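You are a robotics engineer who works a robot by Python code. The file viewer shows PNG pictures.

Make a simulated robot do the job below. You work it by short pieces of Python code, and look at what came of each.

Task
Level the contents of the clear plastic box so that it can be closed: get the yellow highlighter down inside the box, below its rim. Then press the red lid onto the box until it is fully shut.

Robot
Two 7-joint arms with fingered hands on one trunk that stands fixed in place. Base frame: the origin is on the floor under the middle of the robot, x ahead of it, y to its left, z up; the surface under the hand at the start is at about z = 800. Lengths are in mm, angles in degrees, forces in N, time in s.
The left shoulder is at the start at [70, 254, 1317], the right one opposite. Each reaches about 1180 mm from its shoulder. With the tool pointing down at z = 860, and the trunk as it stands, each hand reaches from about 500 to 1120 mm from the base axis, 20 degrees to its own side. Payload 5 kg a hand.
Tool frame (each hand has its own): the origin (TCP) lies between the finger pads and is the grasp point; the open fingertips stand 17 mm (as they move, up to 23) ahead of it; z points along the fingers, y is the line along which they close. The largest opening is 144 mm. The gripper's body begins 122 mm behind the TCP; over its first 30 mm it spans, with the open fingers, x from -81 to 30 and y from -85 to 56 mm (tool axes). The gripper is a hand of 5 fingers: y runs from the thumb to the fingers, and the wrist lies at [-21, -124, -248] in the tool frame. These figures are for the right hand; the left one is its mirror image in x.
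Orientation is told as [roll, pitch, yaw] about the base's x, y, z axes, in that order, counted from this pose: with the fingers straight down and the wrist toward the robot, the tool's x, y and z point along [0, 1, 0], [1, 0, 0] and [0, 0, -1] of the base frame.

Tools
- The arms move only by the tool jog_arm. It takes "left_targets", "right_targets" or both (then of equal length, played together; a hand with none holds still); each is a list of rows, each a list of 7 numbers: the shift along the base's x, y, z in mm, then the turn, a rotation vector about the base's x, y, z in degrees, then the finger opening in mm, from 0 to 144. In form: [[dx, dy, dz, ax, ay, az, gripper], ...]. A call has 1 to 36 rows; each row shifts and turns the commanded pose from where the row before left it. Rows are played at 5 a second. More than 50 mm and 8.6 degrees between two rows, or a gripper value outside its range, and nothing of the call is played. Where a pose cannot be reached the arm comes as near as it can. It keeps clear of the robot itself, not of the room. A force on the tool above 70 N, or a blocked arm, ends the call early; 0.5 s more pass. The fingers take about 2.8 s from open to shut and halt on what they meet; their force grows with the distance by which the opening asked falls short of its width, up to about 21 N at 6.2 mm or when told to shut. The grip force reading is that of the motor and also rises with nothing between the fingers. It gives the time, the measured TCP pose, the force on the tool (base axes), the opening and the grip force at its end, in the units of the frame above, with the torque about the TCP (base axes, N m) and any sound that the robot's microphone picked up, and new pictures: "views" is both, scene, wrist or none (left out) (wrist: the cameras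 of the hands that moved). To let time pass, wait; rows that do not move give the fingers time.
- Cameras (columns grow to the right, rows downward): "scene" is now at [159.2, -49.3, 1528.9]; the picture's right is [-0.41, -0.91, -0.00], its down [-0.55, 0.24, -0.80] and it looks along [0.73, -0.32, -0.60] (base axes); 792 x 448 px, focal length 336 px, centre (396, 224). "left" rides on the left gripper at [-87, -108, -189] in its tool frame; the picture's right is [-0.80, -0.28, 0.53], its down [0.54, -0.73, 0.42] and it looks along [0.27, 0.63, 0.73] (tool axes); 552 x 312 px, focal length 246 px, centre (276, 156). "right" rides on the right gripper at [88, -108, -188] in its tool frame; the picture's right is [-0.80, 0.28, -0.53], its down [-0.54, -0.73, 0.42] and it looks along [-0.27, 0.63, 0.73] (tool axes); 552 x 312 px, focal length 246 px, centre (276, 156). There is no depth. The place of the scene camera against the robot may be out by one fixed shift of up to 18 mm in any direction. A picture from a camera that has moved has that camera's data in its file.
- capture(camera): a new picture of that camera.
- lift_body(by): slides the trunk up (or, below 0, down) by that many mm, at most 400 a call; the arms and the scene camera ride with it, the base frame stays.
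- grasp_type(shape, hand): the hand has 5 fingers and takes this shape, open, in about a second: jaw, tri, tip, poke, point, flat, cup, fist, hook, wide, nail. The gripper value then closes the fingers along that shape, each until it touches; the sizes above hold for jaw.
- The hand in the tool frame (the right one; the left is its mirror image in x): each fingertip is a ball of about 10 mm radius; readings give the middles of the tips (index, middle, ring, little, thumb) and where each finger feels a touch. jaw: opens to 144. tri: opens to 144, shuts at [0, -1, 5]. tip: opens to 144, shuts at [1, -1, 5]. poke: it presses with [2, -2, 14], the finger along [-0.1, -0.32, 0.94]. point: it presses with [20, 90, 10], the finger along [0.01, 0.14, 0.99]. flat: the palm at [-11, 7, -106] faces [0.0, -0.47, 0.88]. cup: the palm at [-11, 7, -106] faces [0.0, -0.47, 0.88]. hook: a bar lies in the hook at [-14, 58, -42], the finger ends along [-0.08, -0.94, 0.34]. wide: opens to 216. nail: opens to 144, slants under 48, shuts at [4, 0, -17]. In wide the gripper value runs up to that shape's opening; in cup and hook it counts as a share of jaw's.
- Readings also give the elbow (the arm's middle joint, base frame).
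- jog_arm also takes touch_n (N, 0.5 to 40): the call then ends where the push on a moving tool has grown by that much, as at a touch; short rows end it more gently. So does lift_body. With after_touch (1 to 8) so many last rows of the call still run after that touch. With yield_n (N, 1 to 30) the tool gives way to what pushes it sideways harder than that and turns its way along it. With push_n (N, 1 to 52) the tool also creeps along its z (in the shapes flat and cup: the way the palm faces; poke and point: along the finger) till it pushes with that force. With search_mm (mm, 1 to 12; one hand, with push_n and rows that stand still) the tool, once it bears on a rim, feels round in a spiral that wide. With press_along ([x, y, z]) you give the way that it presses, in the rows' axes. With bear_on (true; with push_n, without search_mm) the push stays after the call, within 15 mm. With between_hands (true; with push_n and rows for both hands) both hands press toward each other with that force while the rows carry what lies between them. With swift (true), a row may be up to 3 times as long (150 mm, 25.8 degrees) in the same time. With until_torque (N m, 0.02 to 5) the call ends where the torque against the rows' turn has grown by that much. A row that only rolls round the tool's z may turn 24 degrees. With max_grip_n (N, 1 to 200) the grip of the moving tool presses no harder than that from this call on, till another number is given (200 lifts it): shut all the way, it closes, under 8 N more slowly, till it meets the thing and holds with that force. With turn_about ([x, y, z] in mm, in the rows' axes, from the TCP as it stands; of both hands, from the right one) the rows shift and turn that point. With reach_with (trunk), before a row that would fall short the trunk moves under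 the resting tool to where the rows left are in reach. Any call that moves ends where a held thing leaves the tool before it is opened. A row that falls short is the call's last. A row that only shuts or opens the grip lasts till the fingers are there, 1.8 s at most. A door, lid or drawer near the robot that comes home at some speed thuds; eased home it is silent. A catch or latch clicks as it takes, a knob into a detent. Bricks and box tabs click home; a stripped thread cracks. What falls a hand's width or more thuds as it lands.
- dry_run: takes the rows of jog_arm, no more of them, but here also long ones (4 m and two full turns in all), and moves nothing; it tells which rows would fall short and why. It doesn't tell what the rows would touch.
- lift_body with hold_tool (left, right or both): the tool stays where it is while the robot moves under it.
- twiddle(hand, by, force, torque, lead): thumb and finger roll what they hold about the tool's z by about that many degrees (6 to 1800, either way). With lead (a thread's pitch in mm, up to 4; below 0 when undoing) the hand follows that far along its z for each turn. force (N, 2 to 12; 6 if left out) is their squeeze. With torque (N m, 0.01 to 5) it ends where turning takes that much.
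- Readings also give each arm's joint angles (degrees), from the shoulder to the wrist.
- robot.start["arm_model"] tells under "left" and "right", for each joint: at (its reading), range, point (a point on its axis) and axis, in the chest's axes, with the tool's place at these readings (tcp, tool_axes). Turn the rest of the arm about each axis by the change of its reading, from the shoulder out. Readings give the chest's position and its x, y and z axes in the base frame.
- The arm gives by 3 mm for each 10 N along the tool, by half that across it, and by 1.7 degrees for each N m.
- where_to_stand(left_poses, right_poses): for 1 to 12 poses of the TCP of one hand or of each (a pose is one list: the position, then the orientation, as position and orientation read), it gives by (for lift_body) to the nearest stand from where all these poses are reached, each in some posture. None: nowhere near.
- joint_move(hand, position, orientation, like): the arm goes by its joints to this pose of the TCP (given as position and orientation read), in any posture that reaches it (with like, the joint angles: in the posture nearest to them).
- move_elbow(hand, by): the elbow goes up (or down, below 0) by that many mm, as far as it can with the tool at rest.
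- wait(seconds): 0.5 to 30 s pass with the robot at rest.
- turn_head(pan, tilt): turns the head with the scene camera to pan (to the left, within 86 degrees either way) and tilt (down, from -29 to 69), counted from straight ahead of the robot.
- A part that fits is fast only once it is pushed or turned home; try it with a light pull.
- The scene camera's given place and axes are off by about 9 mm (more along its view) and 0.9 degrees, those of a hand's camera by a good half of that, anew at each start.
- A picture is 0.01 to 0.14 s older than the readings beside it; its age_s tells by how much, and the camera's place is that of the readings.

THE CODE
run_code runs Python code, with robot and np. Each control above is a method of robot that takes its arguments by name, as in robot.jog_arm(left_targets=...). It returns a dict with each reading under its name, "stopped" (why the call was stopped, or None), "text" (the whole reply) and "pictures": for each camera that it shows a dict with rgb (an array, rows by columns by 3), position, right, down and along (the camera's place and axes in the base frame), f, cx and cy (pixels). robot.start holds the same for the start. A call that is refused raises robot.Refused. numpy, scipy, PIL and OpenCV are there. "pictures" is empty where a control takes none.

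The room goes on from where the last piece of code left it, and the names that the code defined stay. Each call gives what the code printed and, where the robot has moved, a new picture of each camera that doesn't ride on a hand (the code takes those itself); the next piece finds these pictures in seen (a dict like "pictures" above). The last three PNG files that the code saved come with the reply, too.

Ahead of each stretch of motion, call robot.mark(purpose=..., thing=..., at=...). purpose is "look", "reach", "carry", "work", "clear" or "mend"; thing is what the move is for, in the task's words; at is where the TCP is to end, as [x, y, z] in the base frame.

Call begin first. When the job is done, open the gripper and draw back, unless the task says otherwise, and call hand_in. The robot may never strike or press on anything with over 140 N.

Request:
begin()

```text
The code runs in /workdir/runs/start0.
time_s: 0.0
left_position: [832.2, -47.3, 1115.2]
left_orientation: [0.1, 0.1, 0.1]
left_wrist_force: [-0.2, 0.7, 0.1]
left_moment: [0.01, 0.01, -0.02]
left_grip_width: 143.5
left_gripper_force: 0.1
left_shape: jaw
left_fingertips: [[-9.5, 80.5, 5.1], [16.0, 81.6, 5.7], [38.7, 82.1, 0.8], [61.2, 79.5, -26.2], [-0.3, -82.2, 2.9]]
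left_joint angles: [53.6, -7.8, -26.8, 88.9, 0.8, -107.0, 28.1]
left_elbow: [460.3, 173.5, 1066.9]
right_position: [464.0, -546.5, 1108.7]
right_orientation: [0.1, 0.1, 0.0]
right_wrist_force: [0.3, 0.6, 0.8]
right_moment: [-0.04, 0.01, -0.01]
right_grip_width: 143.9
right_gripper_force: 0.1
right_shape: jaw
right_fingertips: [[9.3, 80.9, 5.0], [-16.3, 81.9, 5.3], [-38.3, 83.1, -0.4], [-60.9, 80.4, -26.8], [-0.4, -83.3, 3.3]]
right_joint angles: [6.3, 145.9, -43.2, 135.2, 48.8, 0.1, 78.3]
right_elbow: [52.9, -534.1, 1693.1]
trunk travel left (down, up): [-415.0, 525.0]
chest position: [6.6, -3.9, 1317.3]
chest axes: [[1.0, 0.0002, -0.0046], [-0.0002, 1.0, 0.0026], [0.0046, -0.0026, 1.0]]
head pan, tilt: [-24.0, 36.7]
at 0 s; pictures: scene
```

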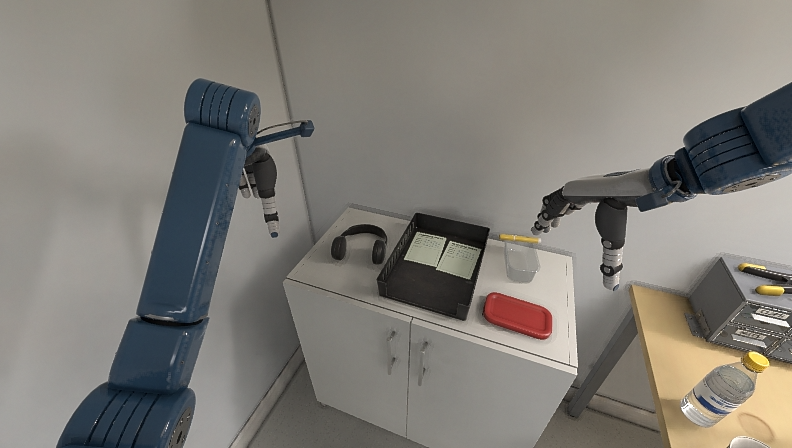

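```python
from PIL import Image
import cv2, json
print(robot.start.keys())
print(robot.start['text'])
print(json.dumps(robot.start['arm_model'],default=str))
s=robot.capture(camera='scene')
p=s['pictures']['scene']
print({k:v for k,v in p.items() if k!='rgb'})
def crop(p,box,sc,name):
    im=Image.fromarray(np.asarray(p['rgb']).astype(np.uint8)).crop(box)
    im=im.resize((im.width*sc,im.height*sc),Image.BICUBIC); im.save(name)
crop(p,(460,210,600,360),7,'a.png')
r=robot.capture(camera='right'); pr=r['pictures']['right']
print({k:v for k,v in pr.items() if k!='rgb'})
crop(pr,(0,0,552,312),2,'r.png')
l=robot.capture(camera='left'); pl=l['pictures']['left']
print({k:v for k,v in pl.items() if k!='rgb'})
crop(pl,(0,0,552,312),2,'l.png')
```

```text
dict_keys(['stopped', 'text', 'time_s', 'left_position', 'left_orientation', 'left_wrist_force', 'left_moment', 'left_grip_width', 'left_gripper_force', 'left_shape', 'left_fingertips', 'left_joint angles', 'left_elbow', 'right_position', 'right_orientation', 'right_wrist_force', 'right_moment', 'right_grip_width', 'right_gripper_force', 'right_shape', 'right_fingertips', 'right_joint angles', 'right_elbow', 'trunk travel left (down, up)', 'chest position', 'chest axes', 'head pan, tilt', 'pictures', 'arm_model'])
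time_s: 0.0
left_position: [832.2, -47.3, 1115.2]
left_orientation: [0.1, 0.1, 0.1]
left_wrist_force: [-0.2, 0.7, 0.1]
left_moment: [0.01, 0.01, -0.02]
left_grip_width: 143.5
left_gripper_force: 0.1
left_shape: jaw
left_fingertips: [[-9.5, 80.5, 5.1], [16.0, 81.6, 5.7], [38.7, 82.1, 0.8], [61.2, 79.5, -26.2], [-0.3, -82.2, 2.9]]
left_joint angles: [53.6, -7.8, -26.8, 88.9, 0.8, -107.0, 28.1]
left_elbow: [460.3, 173.5, 1066.9]
right_position: [464.0, -546.5, 1108.7]
right_orientation: [0.1, 0.1, 0.0]
right_wrist_force: [0.3, 0.6, 0.8]
right_moment: [-0.04, 0.01, -0.01]
right_grip_width: 143.9
right_gripper_force: 0.1
right_shape: jaw
right_fingertips: [[9.3, 80.9, 5.0], [-16.3, 81.9, 5.3], [-38.3, 83.1, -0.4], [-60.9, 80.4, -26.8], [-0.4, -83.3, 3.3]]
right_joint angles: [6.3, 145.9, -43.2, 135.2, 48.8, 0.1, 78.3]
right_elbow: [52.9, -534.1, 1693.1]
trunk travel left (down, up): [-415.0, 525.0]
chest position: [6.6, -3.9, 1317.3]
chest axes: [[1.0, 0.0002, -0.0046], [-0.0002, 1.0, 0.0026], [0.0046, -0.0026, 1.0]]
head pan, tilt: [-24.0, 36.7]
{"left": {"at": [53.59, -7.75, -26.81, 88.92, 0.76, -106.98, 28.11], "range": [[-66.0, 170.0], [-23.0, 147.0], [-147.0, 147.0], [2.0, 144.0], [-164.0, 164.0], [-115.0, 115.0], [-172.0, 172.0]], "point": [[63.9, 175.1, 0.3], [64.0, 257.1, 0.1], [176.3, 238.0, -81.9], [455.2, 177.7, -246.6], [551.1, 111.3, -164.5], [695.7, -20.1, 54.9], [729.1, -20.3, 11.2]], "axis": [[0.0, -1.0, 0.0026], [0.5898, 0.0021, 0.8075], [-0.8001, 0.1364, 0.5841], [-0.3632, -0.8851, -0.2909], [-0.4923, 0.4474, -0.7467], [-0.3736, -0.8834, -0.283], [-0.6081, 0.0029, 0.7938]], "slides": [false, false, false, false, false, false, false], "tcp": [822.0, -42.4, -192.3], "tool_axes": [[-0.0004, 1.0, -0.004], [1.0, 0.0005, 0.0079], [0.0079, -0.004, -1.0]]}, "right":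 {"at": [6.3, 145.92, -43.21, 135.23, 48.76, 0.07, 78.31], "range": [[-66.0, 170.0], [-23.0, 147.0], [-147.0, 147.0], [2.0, 144.0], [-164.0, 164.0], [-115.0, 115.0], [-172.0, 172.0]], "point": [[63.9, -168.3, 1.2], [63.9, -250.3, 1.4], [50.6, -328.7, 117.1], [46.6, -531.5, 376.7], [147.5, -560.0, 280.0], [326.1, -561.1, 46.8], [359.6, -561.2, 3.2]], "axis": [[0.0, -1.0, 0.0026], [-0.9934, -0.0003, -0.1143], [-0.0947, -0.5582, 0.8243], [0.6335, 0.605, 0.4824], [0.6081, -0.0037, -0.7939], [0.7774, -0.1999, 0.5964], [0.6083, -0.0024, -0.7937]], "slides": [false, false, false, false, false, false, false], "tcp": [452.4, -540.6, -200.5], "tool_axes": [[-0.0007, 1.0, -0.0036], [1.0, 0.0007, 0.0081], [0.0081, -0.0036, -1.0]]}}
{'position': array([ 159.2,  -49.3, 1528.9]), 'right': array([-4.059e-01, -9.139e-01, -5.000e-04]), 'down': array([-0.5494,  0.2444, -0.799 ]), 'along': array([ 0.7304, -0.3241, -0.6013]), 'f': 335.7, 'cx': 396.0, 'cy': 224.0, 'age_s': 0.11}
{'position': array([ 354.9, -459.1, 1298.5]), 'right': array([ 0.2852, -0.7977,  0.5314]), 'down': array([-0.7258, -0.5419, -0.4237]), 'along': array([ 0.626 , -0.2649, -0.7335]), 'f': 245.5, 'cx': 276.0, 'cy': 156.0, 'age_s': 0.114}
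{'position': array([ 725.4, -136.6, 1306.3]), 'right': array([-0.2832, -0.7954, -0.5359]), 'down': array([-0.7265,  0.5428, -0.4216]), 'along': array([ 0.6262,  0.2699, -0.7314]), 'f': 245.5, 'cx': 276.0, 'cy': 156.0, 'age_s': 0.101}
at 0 s; pictures: a.png, r.png, l.png
```

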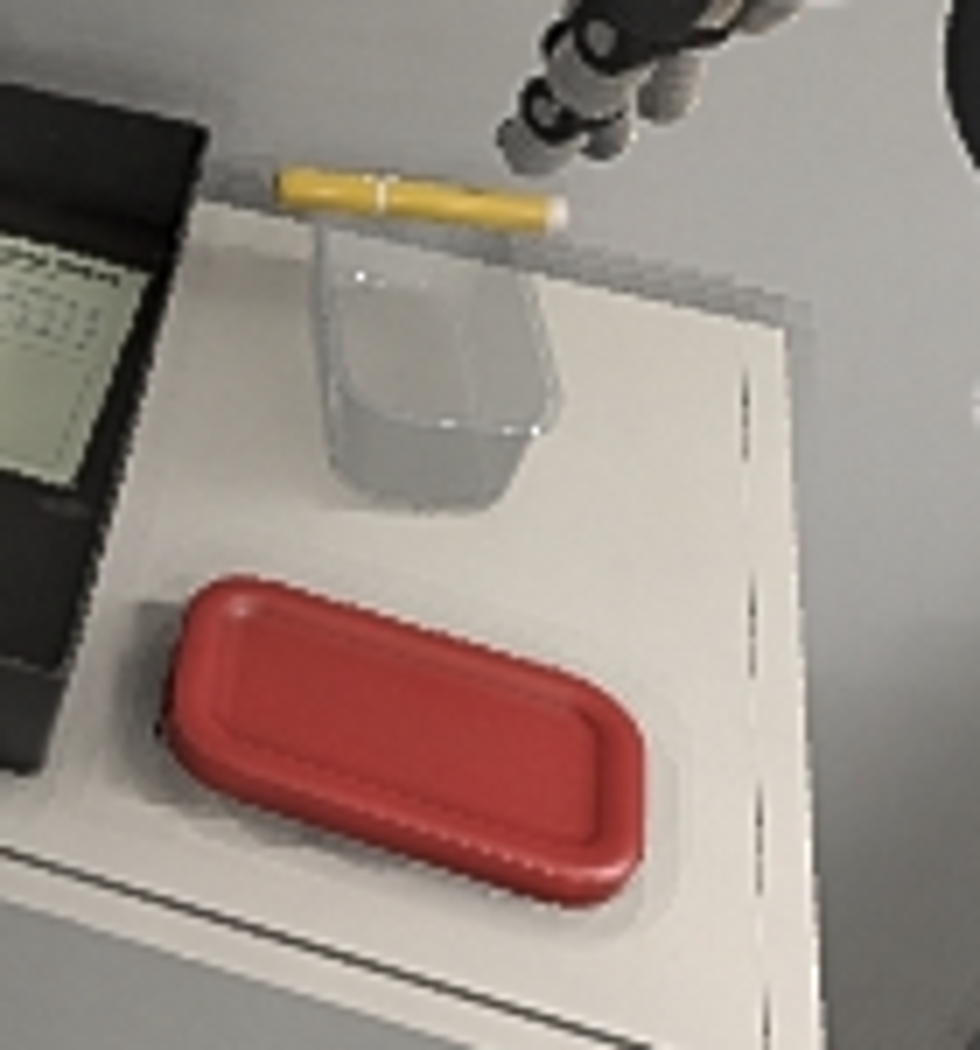

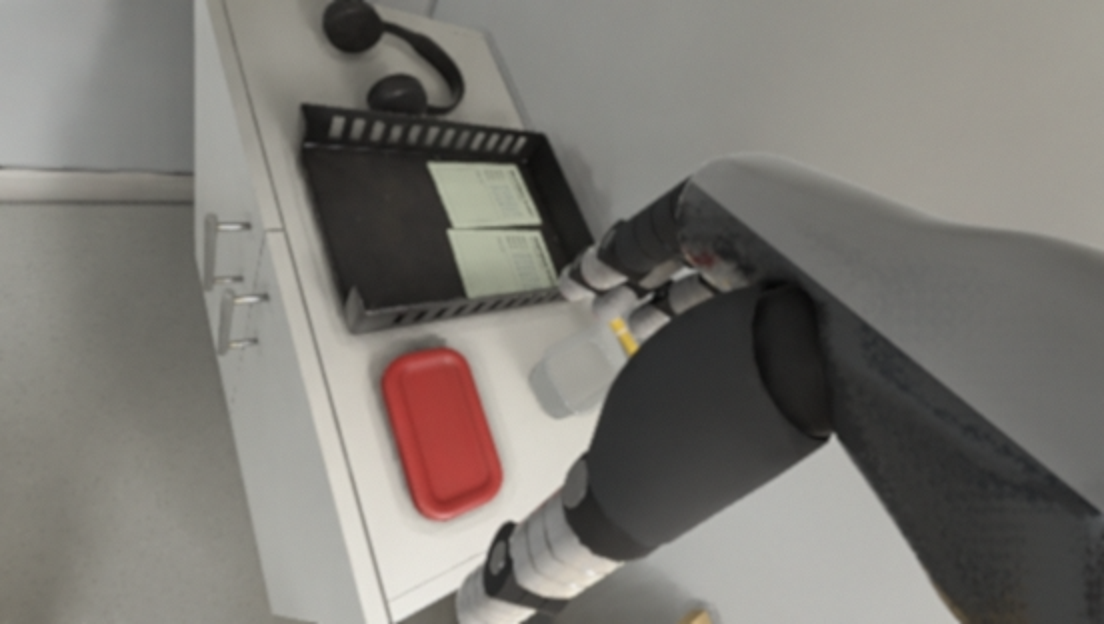

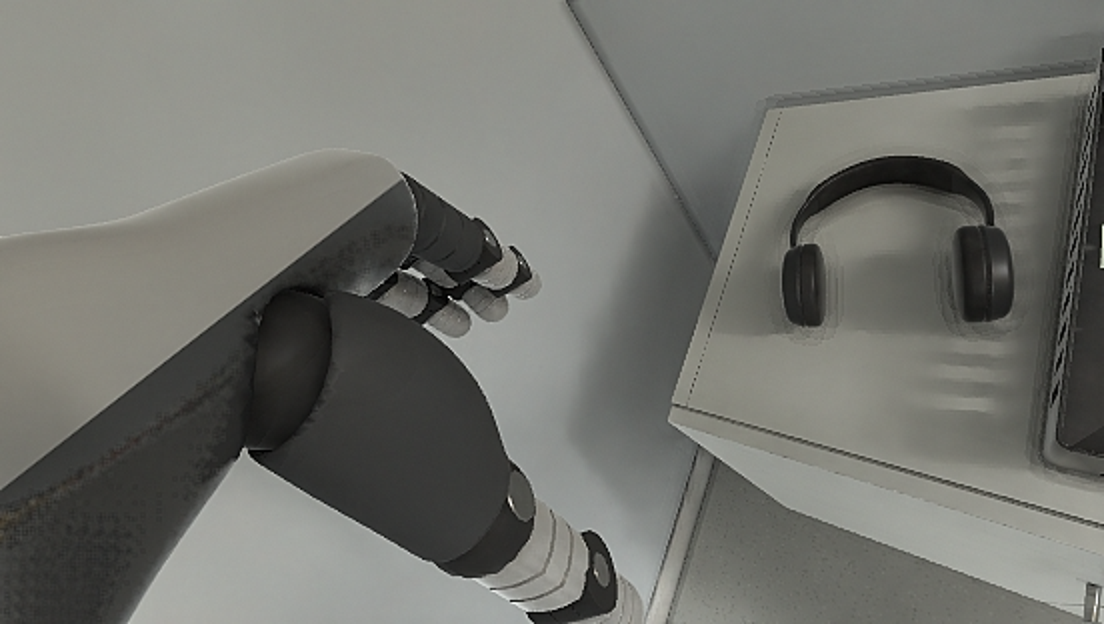

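```python
def ray(p,u,v):
    d=np.array(p['along'])+np.array(p['right'])*(u-p['cx'])/p['f']+np.array(p['down'])*(v-p['cy'])/p['f']
    return np.array(p['position'],float),d/np.linalg.norm(d)
def onz(p,u,v,z):
    o,d=ray(p,u,v); return o+d*(z-o[2])/d[2]
def proj(p,X):
    X=np.asarray(X,float)-np.array(p['position'])
    w=X@np.array(p['along'])
    return np.stack([p['cx']+p['f']*(X@np.array(p['right']))/w,p['cy']+p['f']*(X@np.array(p['down']))/w],-1)
def tri(*rs):
    A=np.zeros((3,3));b=np.zeros(3)
    for o,d in rs:
        M=np.eye(3)-np.outer(d,d);A+=M;b+=M@o
    X=np.linalg.solve(A,b)
    return X,[round(float(np.linalg.norm(np.cross(X-o,d))),1) for o,d in rs]
def avgcap(cam,n=8):
    ps=[robot.capture(camera=cam)['pictures'][cam] for i in range(n)]
    q=dict(ps[-1]); q['rgb']=np.mean([np.asarray(x['rgb'],float) for x in ps],0); return q
np.set_printoptions(precision=1,suppress=True)
S0=avgcap('scene'); R0=avgcap('right')
def crop(p,box,sc,name,gain=None):
    a=np.asarray(p['rgb'],float)[box[1]:box[3],box[0]:box[2]]
    if gain: a=(a-gain[0])*255/(gain[1]-gain[0])
    a=cv2.resize(a.astype(np.float32),None,fx=sc,fy=sc,interpolation=cv2.INTER_CUBIC)
    Image.fromarray(np.clip(a,0,255).astype(np.uint8)).save(name)
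crop(S0,(485,222,565,302),12,'a.png',(80,230))
crop(R0,(170,140,330,320),6,'r.png',(40,230))
crop(S0,(270,190,600,400),4,'b.png')
for n,(u,v) in dict(hl_l=(460+278/7,210+188/7),hl_r=(460+568/7,210+215/7),lidc=(460+410/7,210+735/7),boxbot=(460+420/7,210+510/7)).items():
    print(n,onz(S0,u,v,800),onz(S0,u,v,860))
```

```text
hl_l [ 832.6 -737.9  800. ] [ 777.2 -681.2  860. ]
hl_r [ 758.8 -853.   800. ] [ 709.5 -786.8  860. ]
lidc [ 545.2 -576.4  800. ] [ 513.5 -533.   860. ]
boxbot [ 635.1 -657.6  800. ] [ 595.9 -607.5  860. ]
at 0 s; pictures: a.png, r.png, b.png
```

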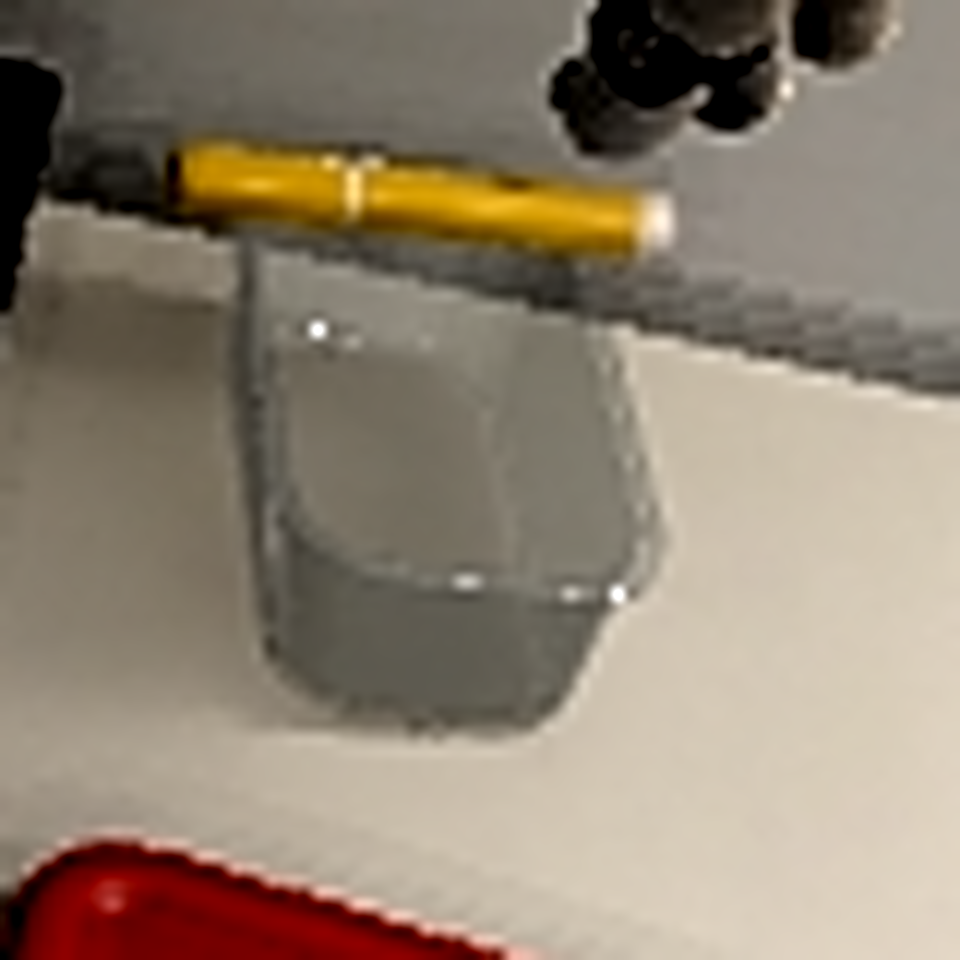

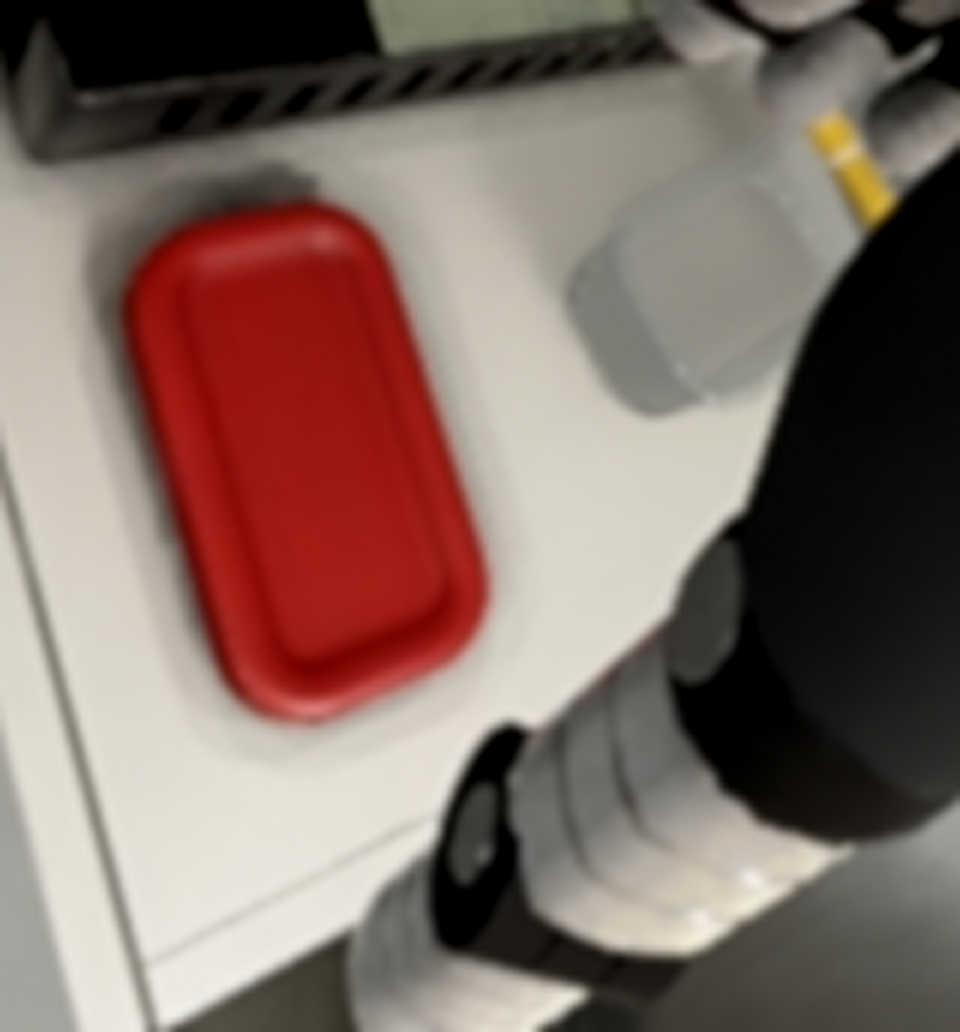

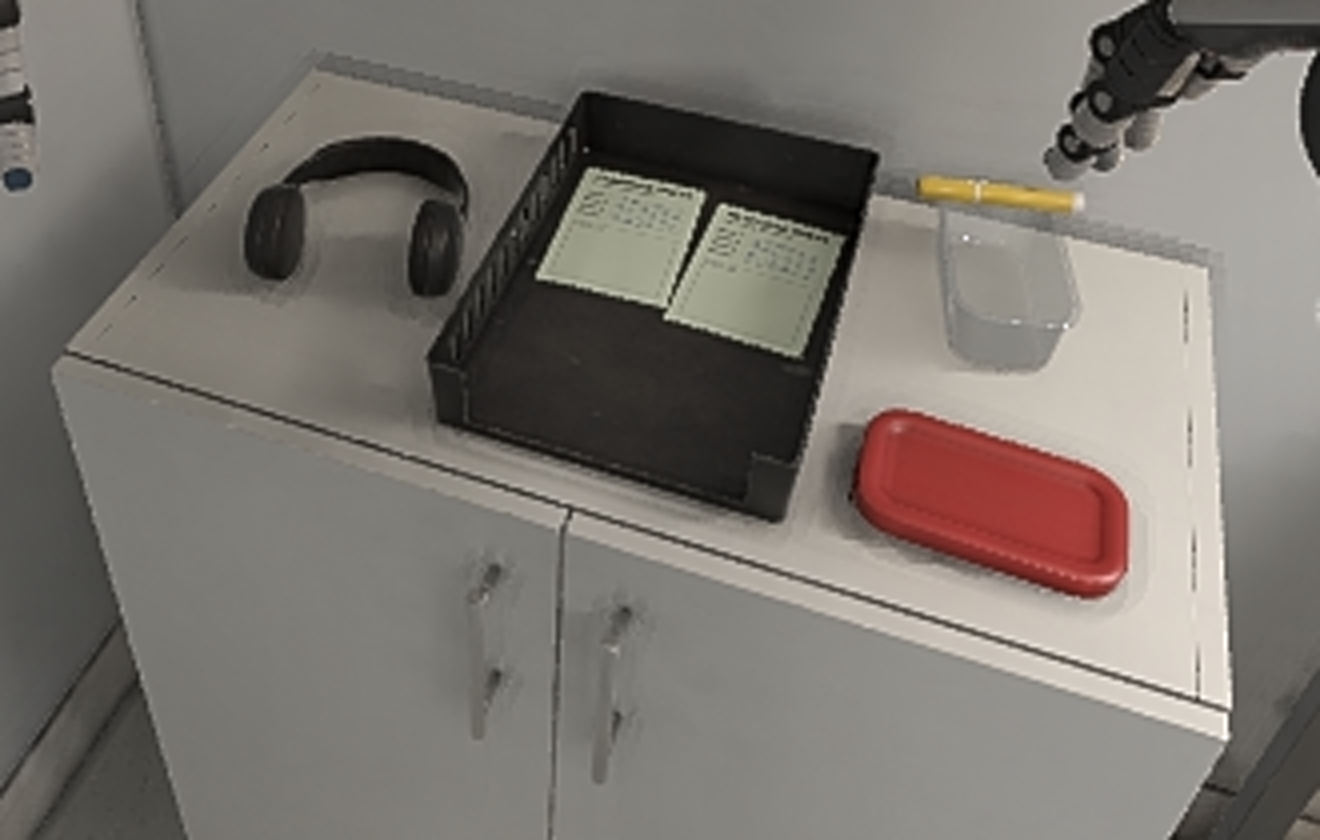

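```python
crop(S0,(470,282,562,348),12,'a.png',(10,230))
crop(R0,(175,160,265,272),9,'r.png',(10,230))
def sb(x,y): return (270+x/4-0.5,190+y/4-0.5)
def rb(x,y): return (x/2-0.5,y/2-0.5)
pairs={'doorgap':(sb(570,510),rb(266,231)),
 'frontright':(sb(1200,700),rb(390,600)),
 'trayfr':(sb(783,521),rb(354,333)),
 'hl_l':((485+175/12-.5,222+180/12-.5),(170+825/6-.5,140+120/6-.5)),
 'hl_band':((485+355/12-.5,222+190/12-.5),(170+845/6-.5,140+155/6-.5)),
 'backleft':(sb(318,70),rb(484,33)),
 'paper':(sb(666,318),rb(448,230)),
 'paper2':(sb(537,277),rb(429,164)),
 }
for k,(a,b) in pairs.items():
    print(k,tri(ray(S0,*a),ray(R0,*b)))
```

```text
doorgap (array([ 647.9, -312. ,  808.4]), [0.6, 0.6])
frontright (array([ 397.9, -604.3,  777. ]), [5.8, 5.8])
trayfr (array([ 598.6, -441.1,  796.3]), [5.7, 5.7])
hl_l (array([ 830.6, -732. ,  806.2]), [1.0, 1.0])
hl_band (array([ 742. , -701.4,  882.9]), [4.2, 4.2])
backleft (array([1223.4, -322. ,  801.7]), [4.2, 4.2])
paper (array([ 787.5, -460.7,  804. ]), [4.4, 4.4])
paper2 (array([ 870.8, -391.2,  801.1]), [3.6, 3.6])
at 0 s; pictures: a.png, r.png
```

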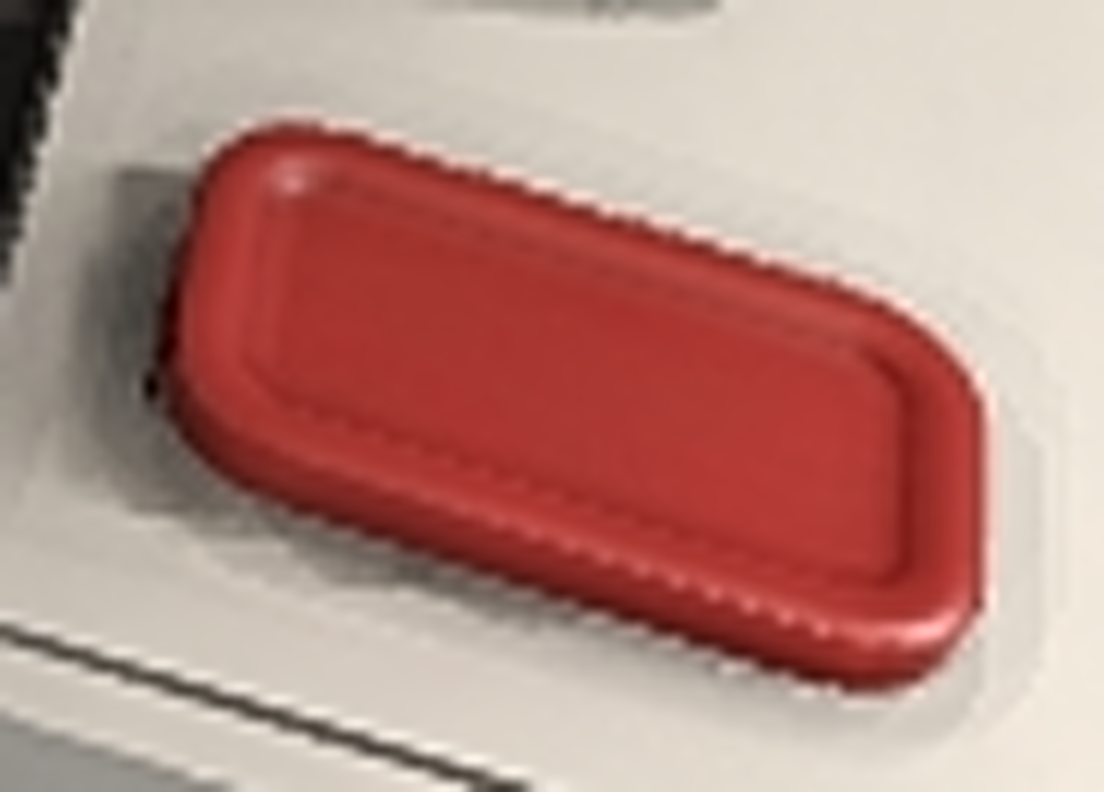

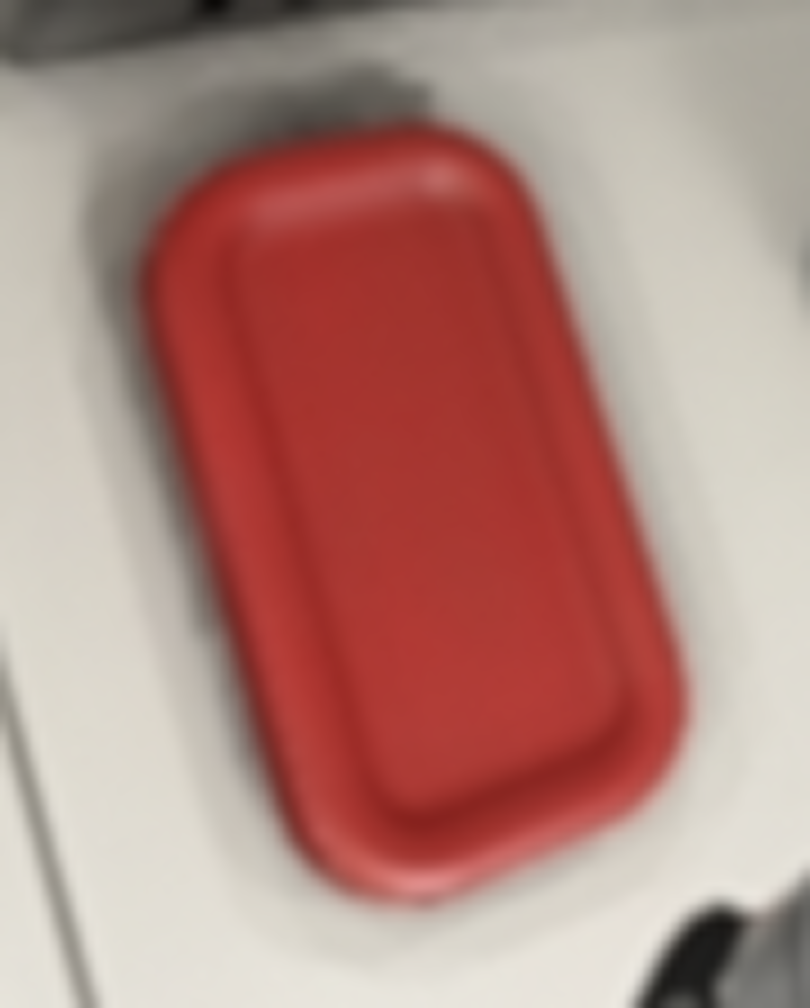

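```python
def topview(p,z,xr,yr,sc=3,gain=None,grid=20):
    # image: up = +x, right = -y
    xs=xr[1]-(np.arange(int((xr[1]-xr[0])*sc))+.5)/sc; ys=yr[1]-(np.arange(int((yr[1]-yr[0])*sc))+.5)/sc
    X,Y=np.meshgrid(xs,ys,indexing='ij')
    uv=proj(p,np.stack([X,Y,np.full_like(X,z)],-1)).astype(np.float32)
    a=cv2.remap(np.asarray(p['rgb'],np.float32),uv[...,0],uv[...,1],cv2.INTER_CUBIC)
    if gain: a=(a-gain[0])*255/(gain[1]-gain[0])
    a=np.ascontiguousarray(np.clip(a,0,255).astype(np.uint8))
    if grid:
        b=a.copy()
        for x in range(int(np.ceil(xr[0]/grid))*grid,int(xr[1]),grid):
            r=int((xr[1]-x)*sc); cv2.line(b,(0,r),(a.shape[1],r),(0,120,255),1); cv2.putText(a,str(x),(2,r-2),0,.4,(0,0,255),1);cv2.putText(b,str(x),(2,r-2),0,.4,(0,0,255),1)
        for y in range(int(np.ceil(yr[0]/grid))*grid,int(yr[1]),grid):
            c=int((yr[1]-y)*sc); cv2.line(b,(c,0),(c,a.shape[0]),(0,120,255),1); cv2.putText(a,str(y),(c+1,12),0,.35,(0,0,255),1);cv2.putText(b,str(y),(c+1,12),0,.35,(0,0,255),1)
        a=cv2.addWeighted(a,.75,b,.25,0)
    return a
def sv(name,*ims): Image.fromarray(np.concatenate(ims,1)).save(name)
sv('a.png',topview(S0,812,(420,660),(-690,-440),3),topview(R0,812,(420,660),(-690,-440),3))
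sv('b.png',topview(S0,865,(580,820),(-820,-580),3,(60,220)),topview(R0,865,(580,820),(-820,-580),3,(60,220)))
sv('c.png',topview(S0,800,(350,1000),(-950,-400),1.4,grid=50),topview(R0,800,(350,1000),(-950,-400),1.4,grid=50))
```

```text
at 0 s; pictures: a.png, b.png, c.png
```

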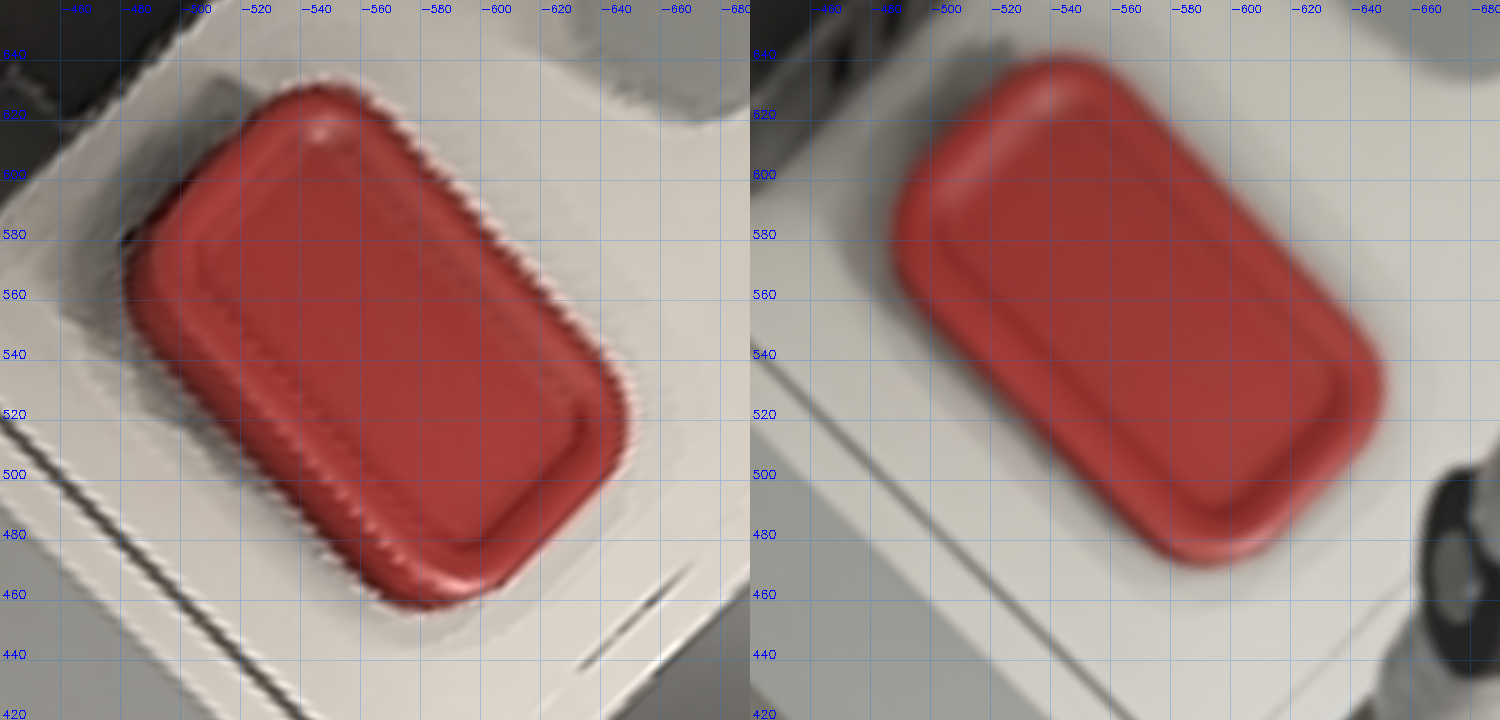

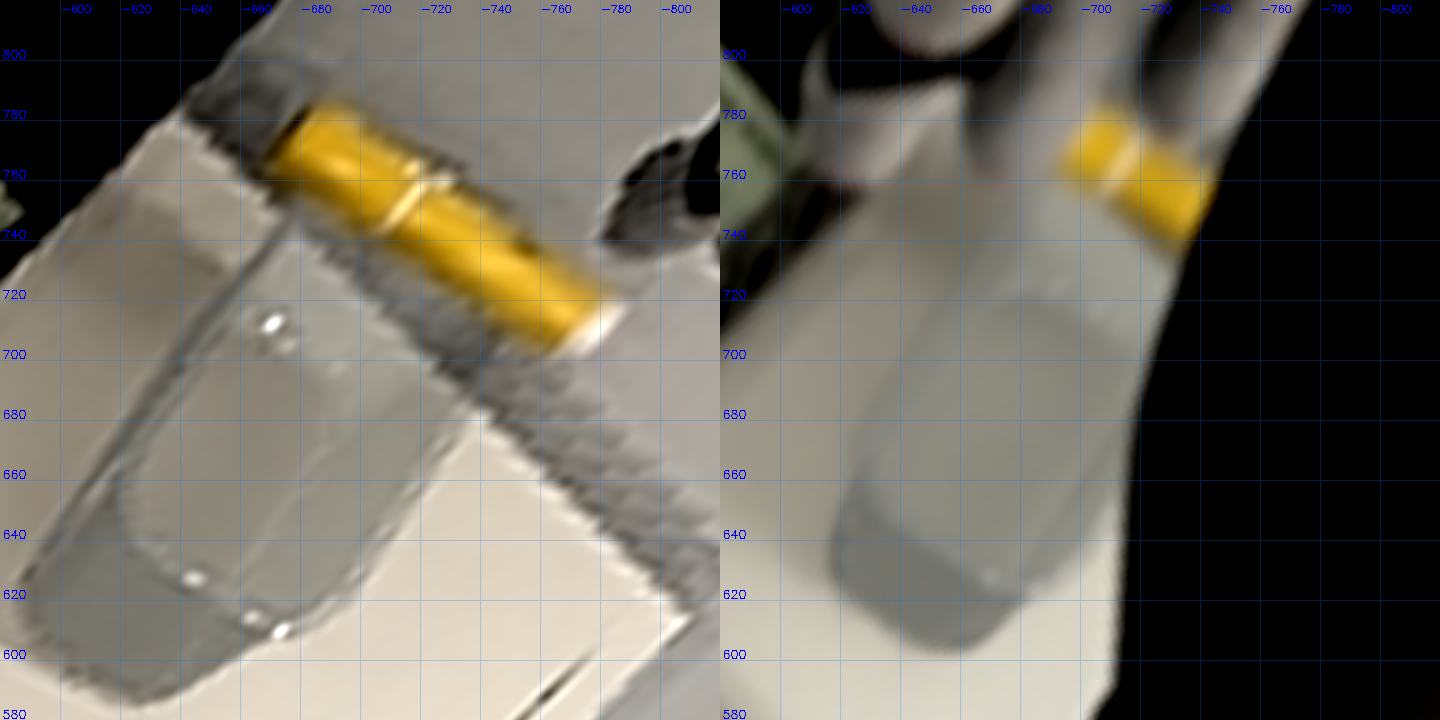

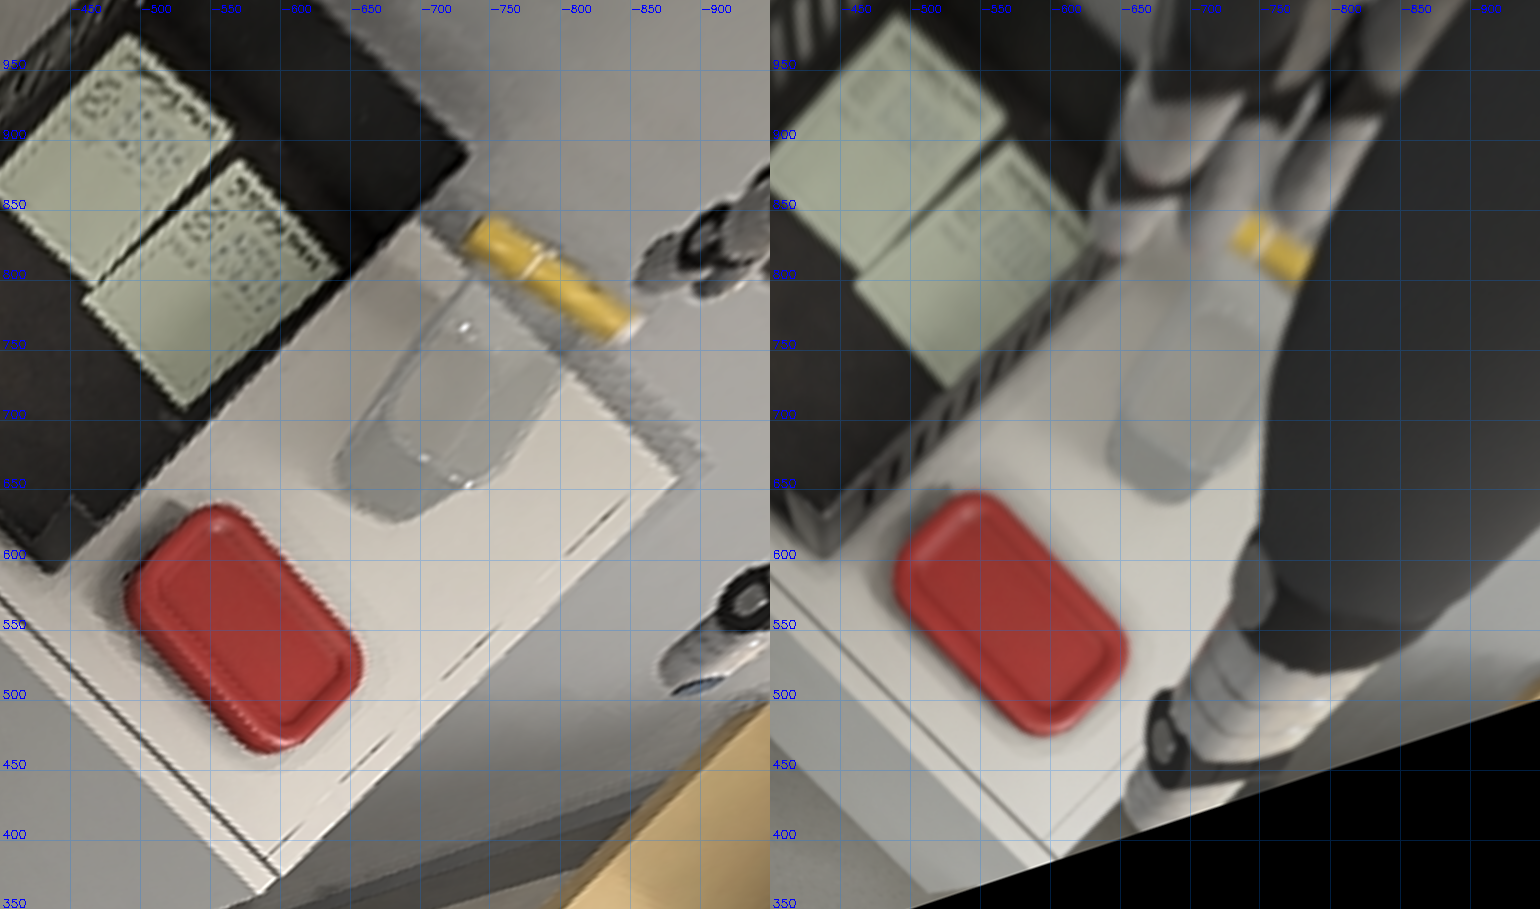

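```python
from scipy.spatial.transform import Rotation as Rot
B=np.array([[0,1,0],[1,0,0],[0,0,-1.]]).T
def Rtool(ori): return Rot.from_euler('xyz',ori,degrees=True).as_matrix()@B
st=robot.start
def show(r):
    for k in ['stopped','time_s','right_position','right_orientation','right_wrist_force','right_moment','right_grip_width','right_gripper_force','right_fingertips','right_joint angles','right_elbow','chest position']:
        print(k,r.get(k))
for rows in ([[275,-172,-130,0,0,-33,45],[0,0,-95,0,0,0,45],[0,0,50,0,0,0,45],[-50,35,0,0,0,90,45],[0,0,-90,0,0,0,45]],
             [[275,-172,-130,0,0,-33,45],[0,0,-95,0,0,0,45],[0,0,50,0,0,0,45],[-50,35,0,0,0,-90,45],[0,0,-90,0,0,0,45]]):
    d=robot.dry_run(right_targets=rows); print(d['text']); print(d.keys())
# wall: where does the cabinet's back edge lie, and the wall's foot?
for uv in [sb(318,70),sb(1207,268),sb(318,52),sb(1222,255)]:
    X=onz(S0,*uv,800); print(X,X[0]-X[1])
for uv in [(590,403),(620,409),(660,419)]:
    X=onz(S0,*uv,0); print('floor',X,X[0]-X[1])
crop(S0,(540,230,792,448),4,'a.png')
```

```text
right hand would fall short: row 5 (row 5: joint 1 at its end (1 is at the shoulder); short by 34.0 mm and 0.0 degrees; another posture of the arm reaches the last pose; with reach_with the robot looks for a place from which the rows are in reach)
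right fingertips at the last pose, as now bent (base frame): [[723.0, -609.0, 840.0], [744.0, -622.0, 839.0], [764.0, -634.0, 845.0], [781.0, -648.0, 871.0], [641.0, -752.0, 842.0]]
dict_keys(['stopped', 'text', 'right hand would fall short', 'right fingertips at the last pose, as now bent (base frame)', 'pictures'])
right hand would fall short: row 5 (row 5: joint 1, 2 at its end (1 is at the shoulder); short by 31.0 mm and 0.0 degrees; another posture of the arm reaches the last pose; with reach_with the robot looks for a place from which the rows are in reach)
right fingertips at the last pose, as now bent (base frame): [[650.0, -755.0, 840.0], [628.0, -742.0, 839.0], [608.0, -731.0, 845.0], [592.0, -716.0, 871.0], [732.0, -613.0, 842.0]]
dict_keys(['stopped', 'text', 'right hand would fall short', 'right fingertips at the last pose, as now bent (base frame)', 'pictures'])
[1218.6 -320.3  800. ] 1538.9677108477772
[ 658.8 -884.1  800. ] 1542.854063891501
[1249. -330.  800.] 1578.9743391452175
[ 665.4 -907.4  800. ] 1572.7297471478582
floor [  461.  -1123.4     0. ] 1584.423493296213
floor [  389.3 -1222.      0. ] 1611.3023409829534
floor [  291.3 -1341.5     0. ] 1632.8074688966462
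at 0 s; pictures: scene, a.png
```

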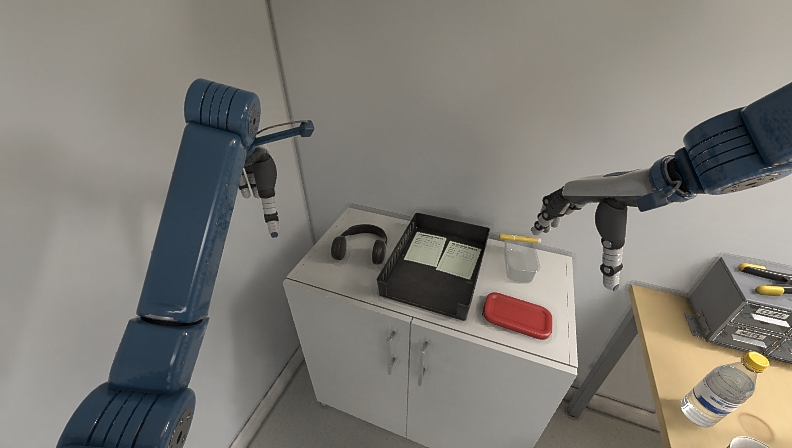

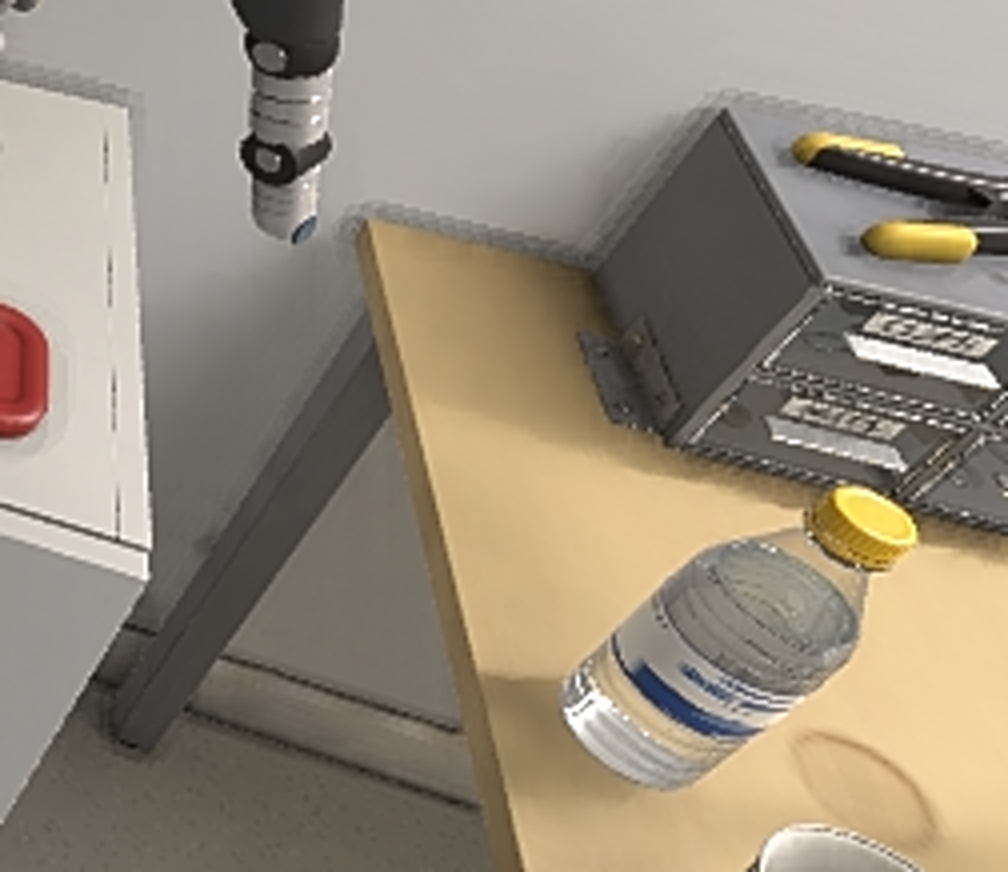

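```python
P0=np.array(st['right_position'])
def rows_abs(poses,p0,yaw0,dz=0):
    out=[];p=np.array(p0,float);y=yaw0
    for (x,yy,z,yaw,g) in poses:
        q=np.array([x,yy,z+dz]); out.append(list(q-p)+[0,0,yaw-y,g]); p=q;y=yaw
    return [[float(v) for v in r] for r in out]
for turn in (57,-123):
  plan=[(700,-690,980,-33,45),(738,-718,878,-33,45),(738,-718,920,-33,45),(690,-685,920,turn,45),(690,-685,825,turn,45),(690,-685,920,turn,45),
      (556,-568,900,-46.5,120),(556,-568,812,-46.5,120),(556,-568,910,-46.5,120),(690,-685,910,turn,100),(690,-685,870,turn,100)]
  for dz in (0,60,100,150,200):
    rows=rows_abs(plan,P0+[0,0,0],0,dz)
    d=robot.dry_run(right_targets=rows); print(turn,dz,d['text'].split('\n')[0][:300])
am=st['arm_model']['right']
def fk(q,chest=None):
    pts=[np.array(x,float) for x in am['point']]; ax=[np.array(x,float) for x in am['axis']]
    R=np.eye(3);t=np.zeros(3);P=[]
    for i in range(7):
        a=R@ax[i]; c=R@pts[i]+t; P.append(c)
        Ri=Rot.from_rotvec(a/np.linalg.norm(a)*np.radians(q[i]-am['at'][i])).as_matrix()
        R=Ri@R; t=Ri@(t-c)+c
    C=np.array(st['chest axes']).T; c0=np.array(st['chest position'] if chest is None else chest)
    return C@(R@np.array(am['tcp'])+t)+c0, C@R@np.array(am['tool_axes']).T,[C@p+c0 for p in P]
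print(fk(st['right_joint angles']))
```

```text
57 0 right hand would fall short: row 5, 6, 11 (row 5: joint 1 at its end (1 is at the shoulder); short by 55.0 mm and 0.0 degrees; another posture of the arm reaches the last pose; with reach_with the robot looks for a place from which the rows are in reach)
57 60 every row is in reach
57 100 every row is in reach
57 150 every row is in reach
57 200 every row is in reach
-123 0 right hand would fall short: row 5, 11 (row 5: joint 1, 2 at its end (1 is at the shoulder); short by 49.0 mm and 0.0 degrees; another posture of the arm reaches the last pose; with reach_with the robot looks for a place from which the rows are in reach)
-123 60 every row is in reach
-123 100 every row is in reach
-123 150 every row is in reach
-123 200 every row is in reach
(array([ 458.5, -543.9, 1113.4]), array([[-0.,  1.,  0.],
       [ 1.,  0., -0.],
       [-0.,  0., -1.]]), [array([  70.5, -172.2, 1317.8]), array([  70.6, -254.2, 1317.8]), array([  57.8, -332.9, 1433.3]), array([  55.1, -536.5, 1692.3]), array([ 155.6, -564.7, 1595.1]), array([ 333.2, -565.2, 1361.2]), array([ 366.5, -565.2, 1317.4])])
at 0 s; pictures: scene
```

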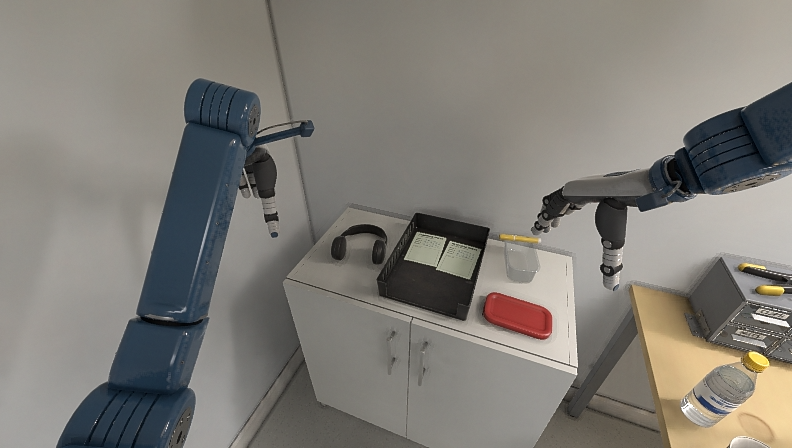

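```python
robot.mark(purpose='reach',thing='yellow highlighter',at=[738,-718,878])
r=robot.lift_body(by=-130); show(r)
r=robot.grasp_type(shape='tri',hand='right'); show(r)
S1=avgcap('scene'); R1=avgcap('right')
crop(S1,(470,170,630,330),6,'a.png',(30,235))
crop(R1,(0,0,552,312),2,'r.png')
```

```text
stopped None
time_s 2.1
right_position [461.7, -545.7, 979.1]
right_orientation [0.1, 0.1, -0.1]
right_wrist_force [-0.2, 1.0, -0.4]
right_moment [-0.03, -0.03, 0.03]
right_grip_width 143.9
right_gripper_force 0.1
right_fingertips [[9.3, 80.9, 5.0], [-16.3, 81.9, 5.3], [-38.3, 83.1, -0.4], [-60.9, 80.4, -26.8], [-0.4, -83.3, 3.3]]
right_joint angles [6.1, 146.1, -43.2, 135.2, 57.0, 0.3, 70.3]
right_elbow [59.7, -534.5, 1562.9]
chest position [5.8, -2.2, 1187.1]
stopped None
time_s 3.0
right_position [462.8, -547.3, 979.9]
right_orientation [0.1, 0.1, -0.1]
right_wrist_force [-0.3, -0.3, 0.1]
right_moment [0.01, -0.01, 0.0]
right_grip_width 142.4
right_gripper_force 0.0
right_fingertips [[12.5, 80.7, 5.3], [-12.9, 82.5, 6.0], [-35.4, -10.1, -76.3], [-51.5, -12.7, -79.5], [-0.4, -83.3, 3.3]]
right_joint angles [6.1, 146.1, -43.2, 135.1, 56.9, 0.3, 70.3]
right_elbow [55.1, -535.2, 1562.4]
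chest position [6.1, -2.5, 1187.0]
at 3 s; pictures: scene, a.png, r.png
```

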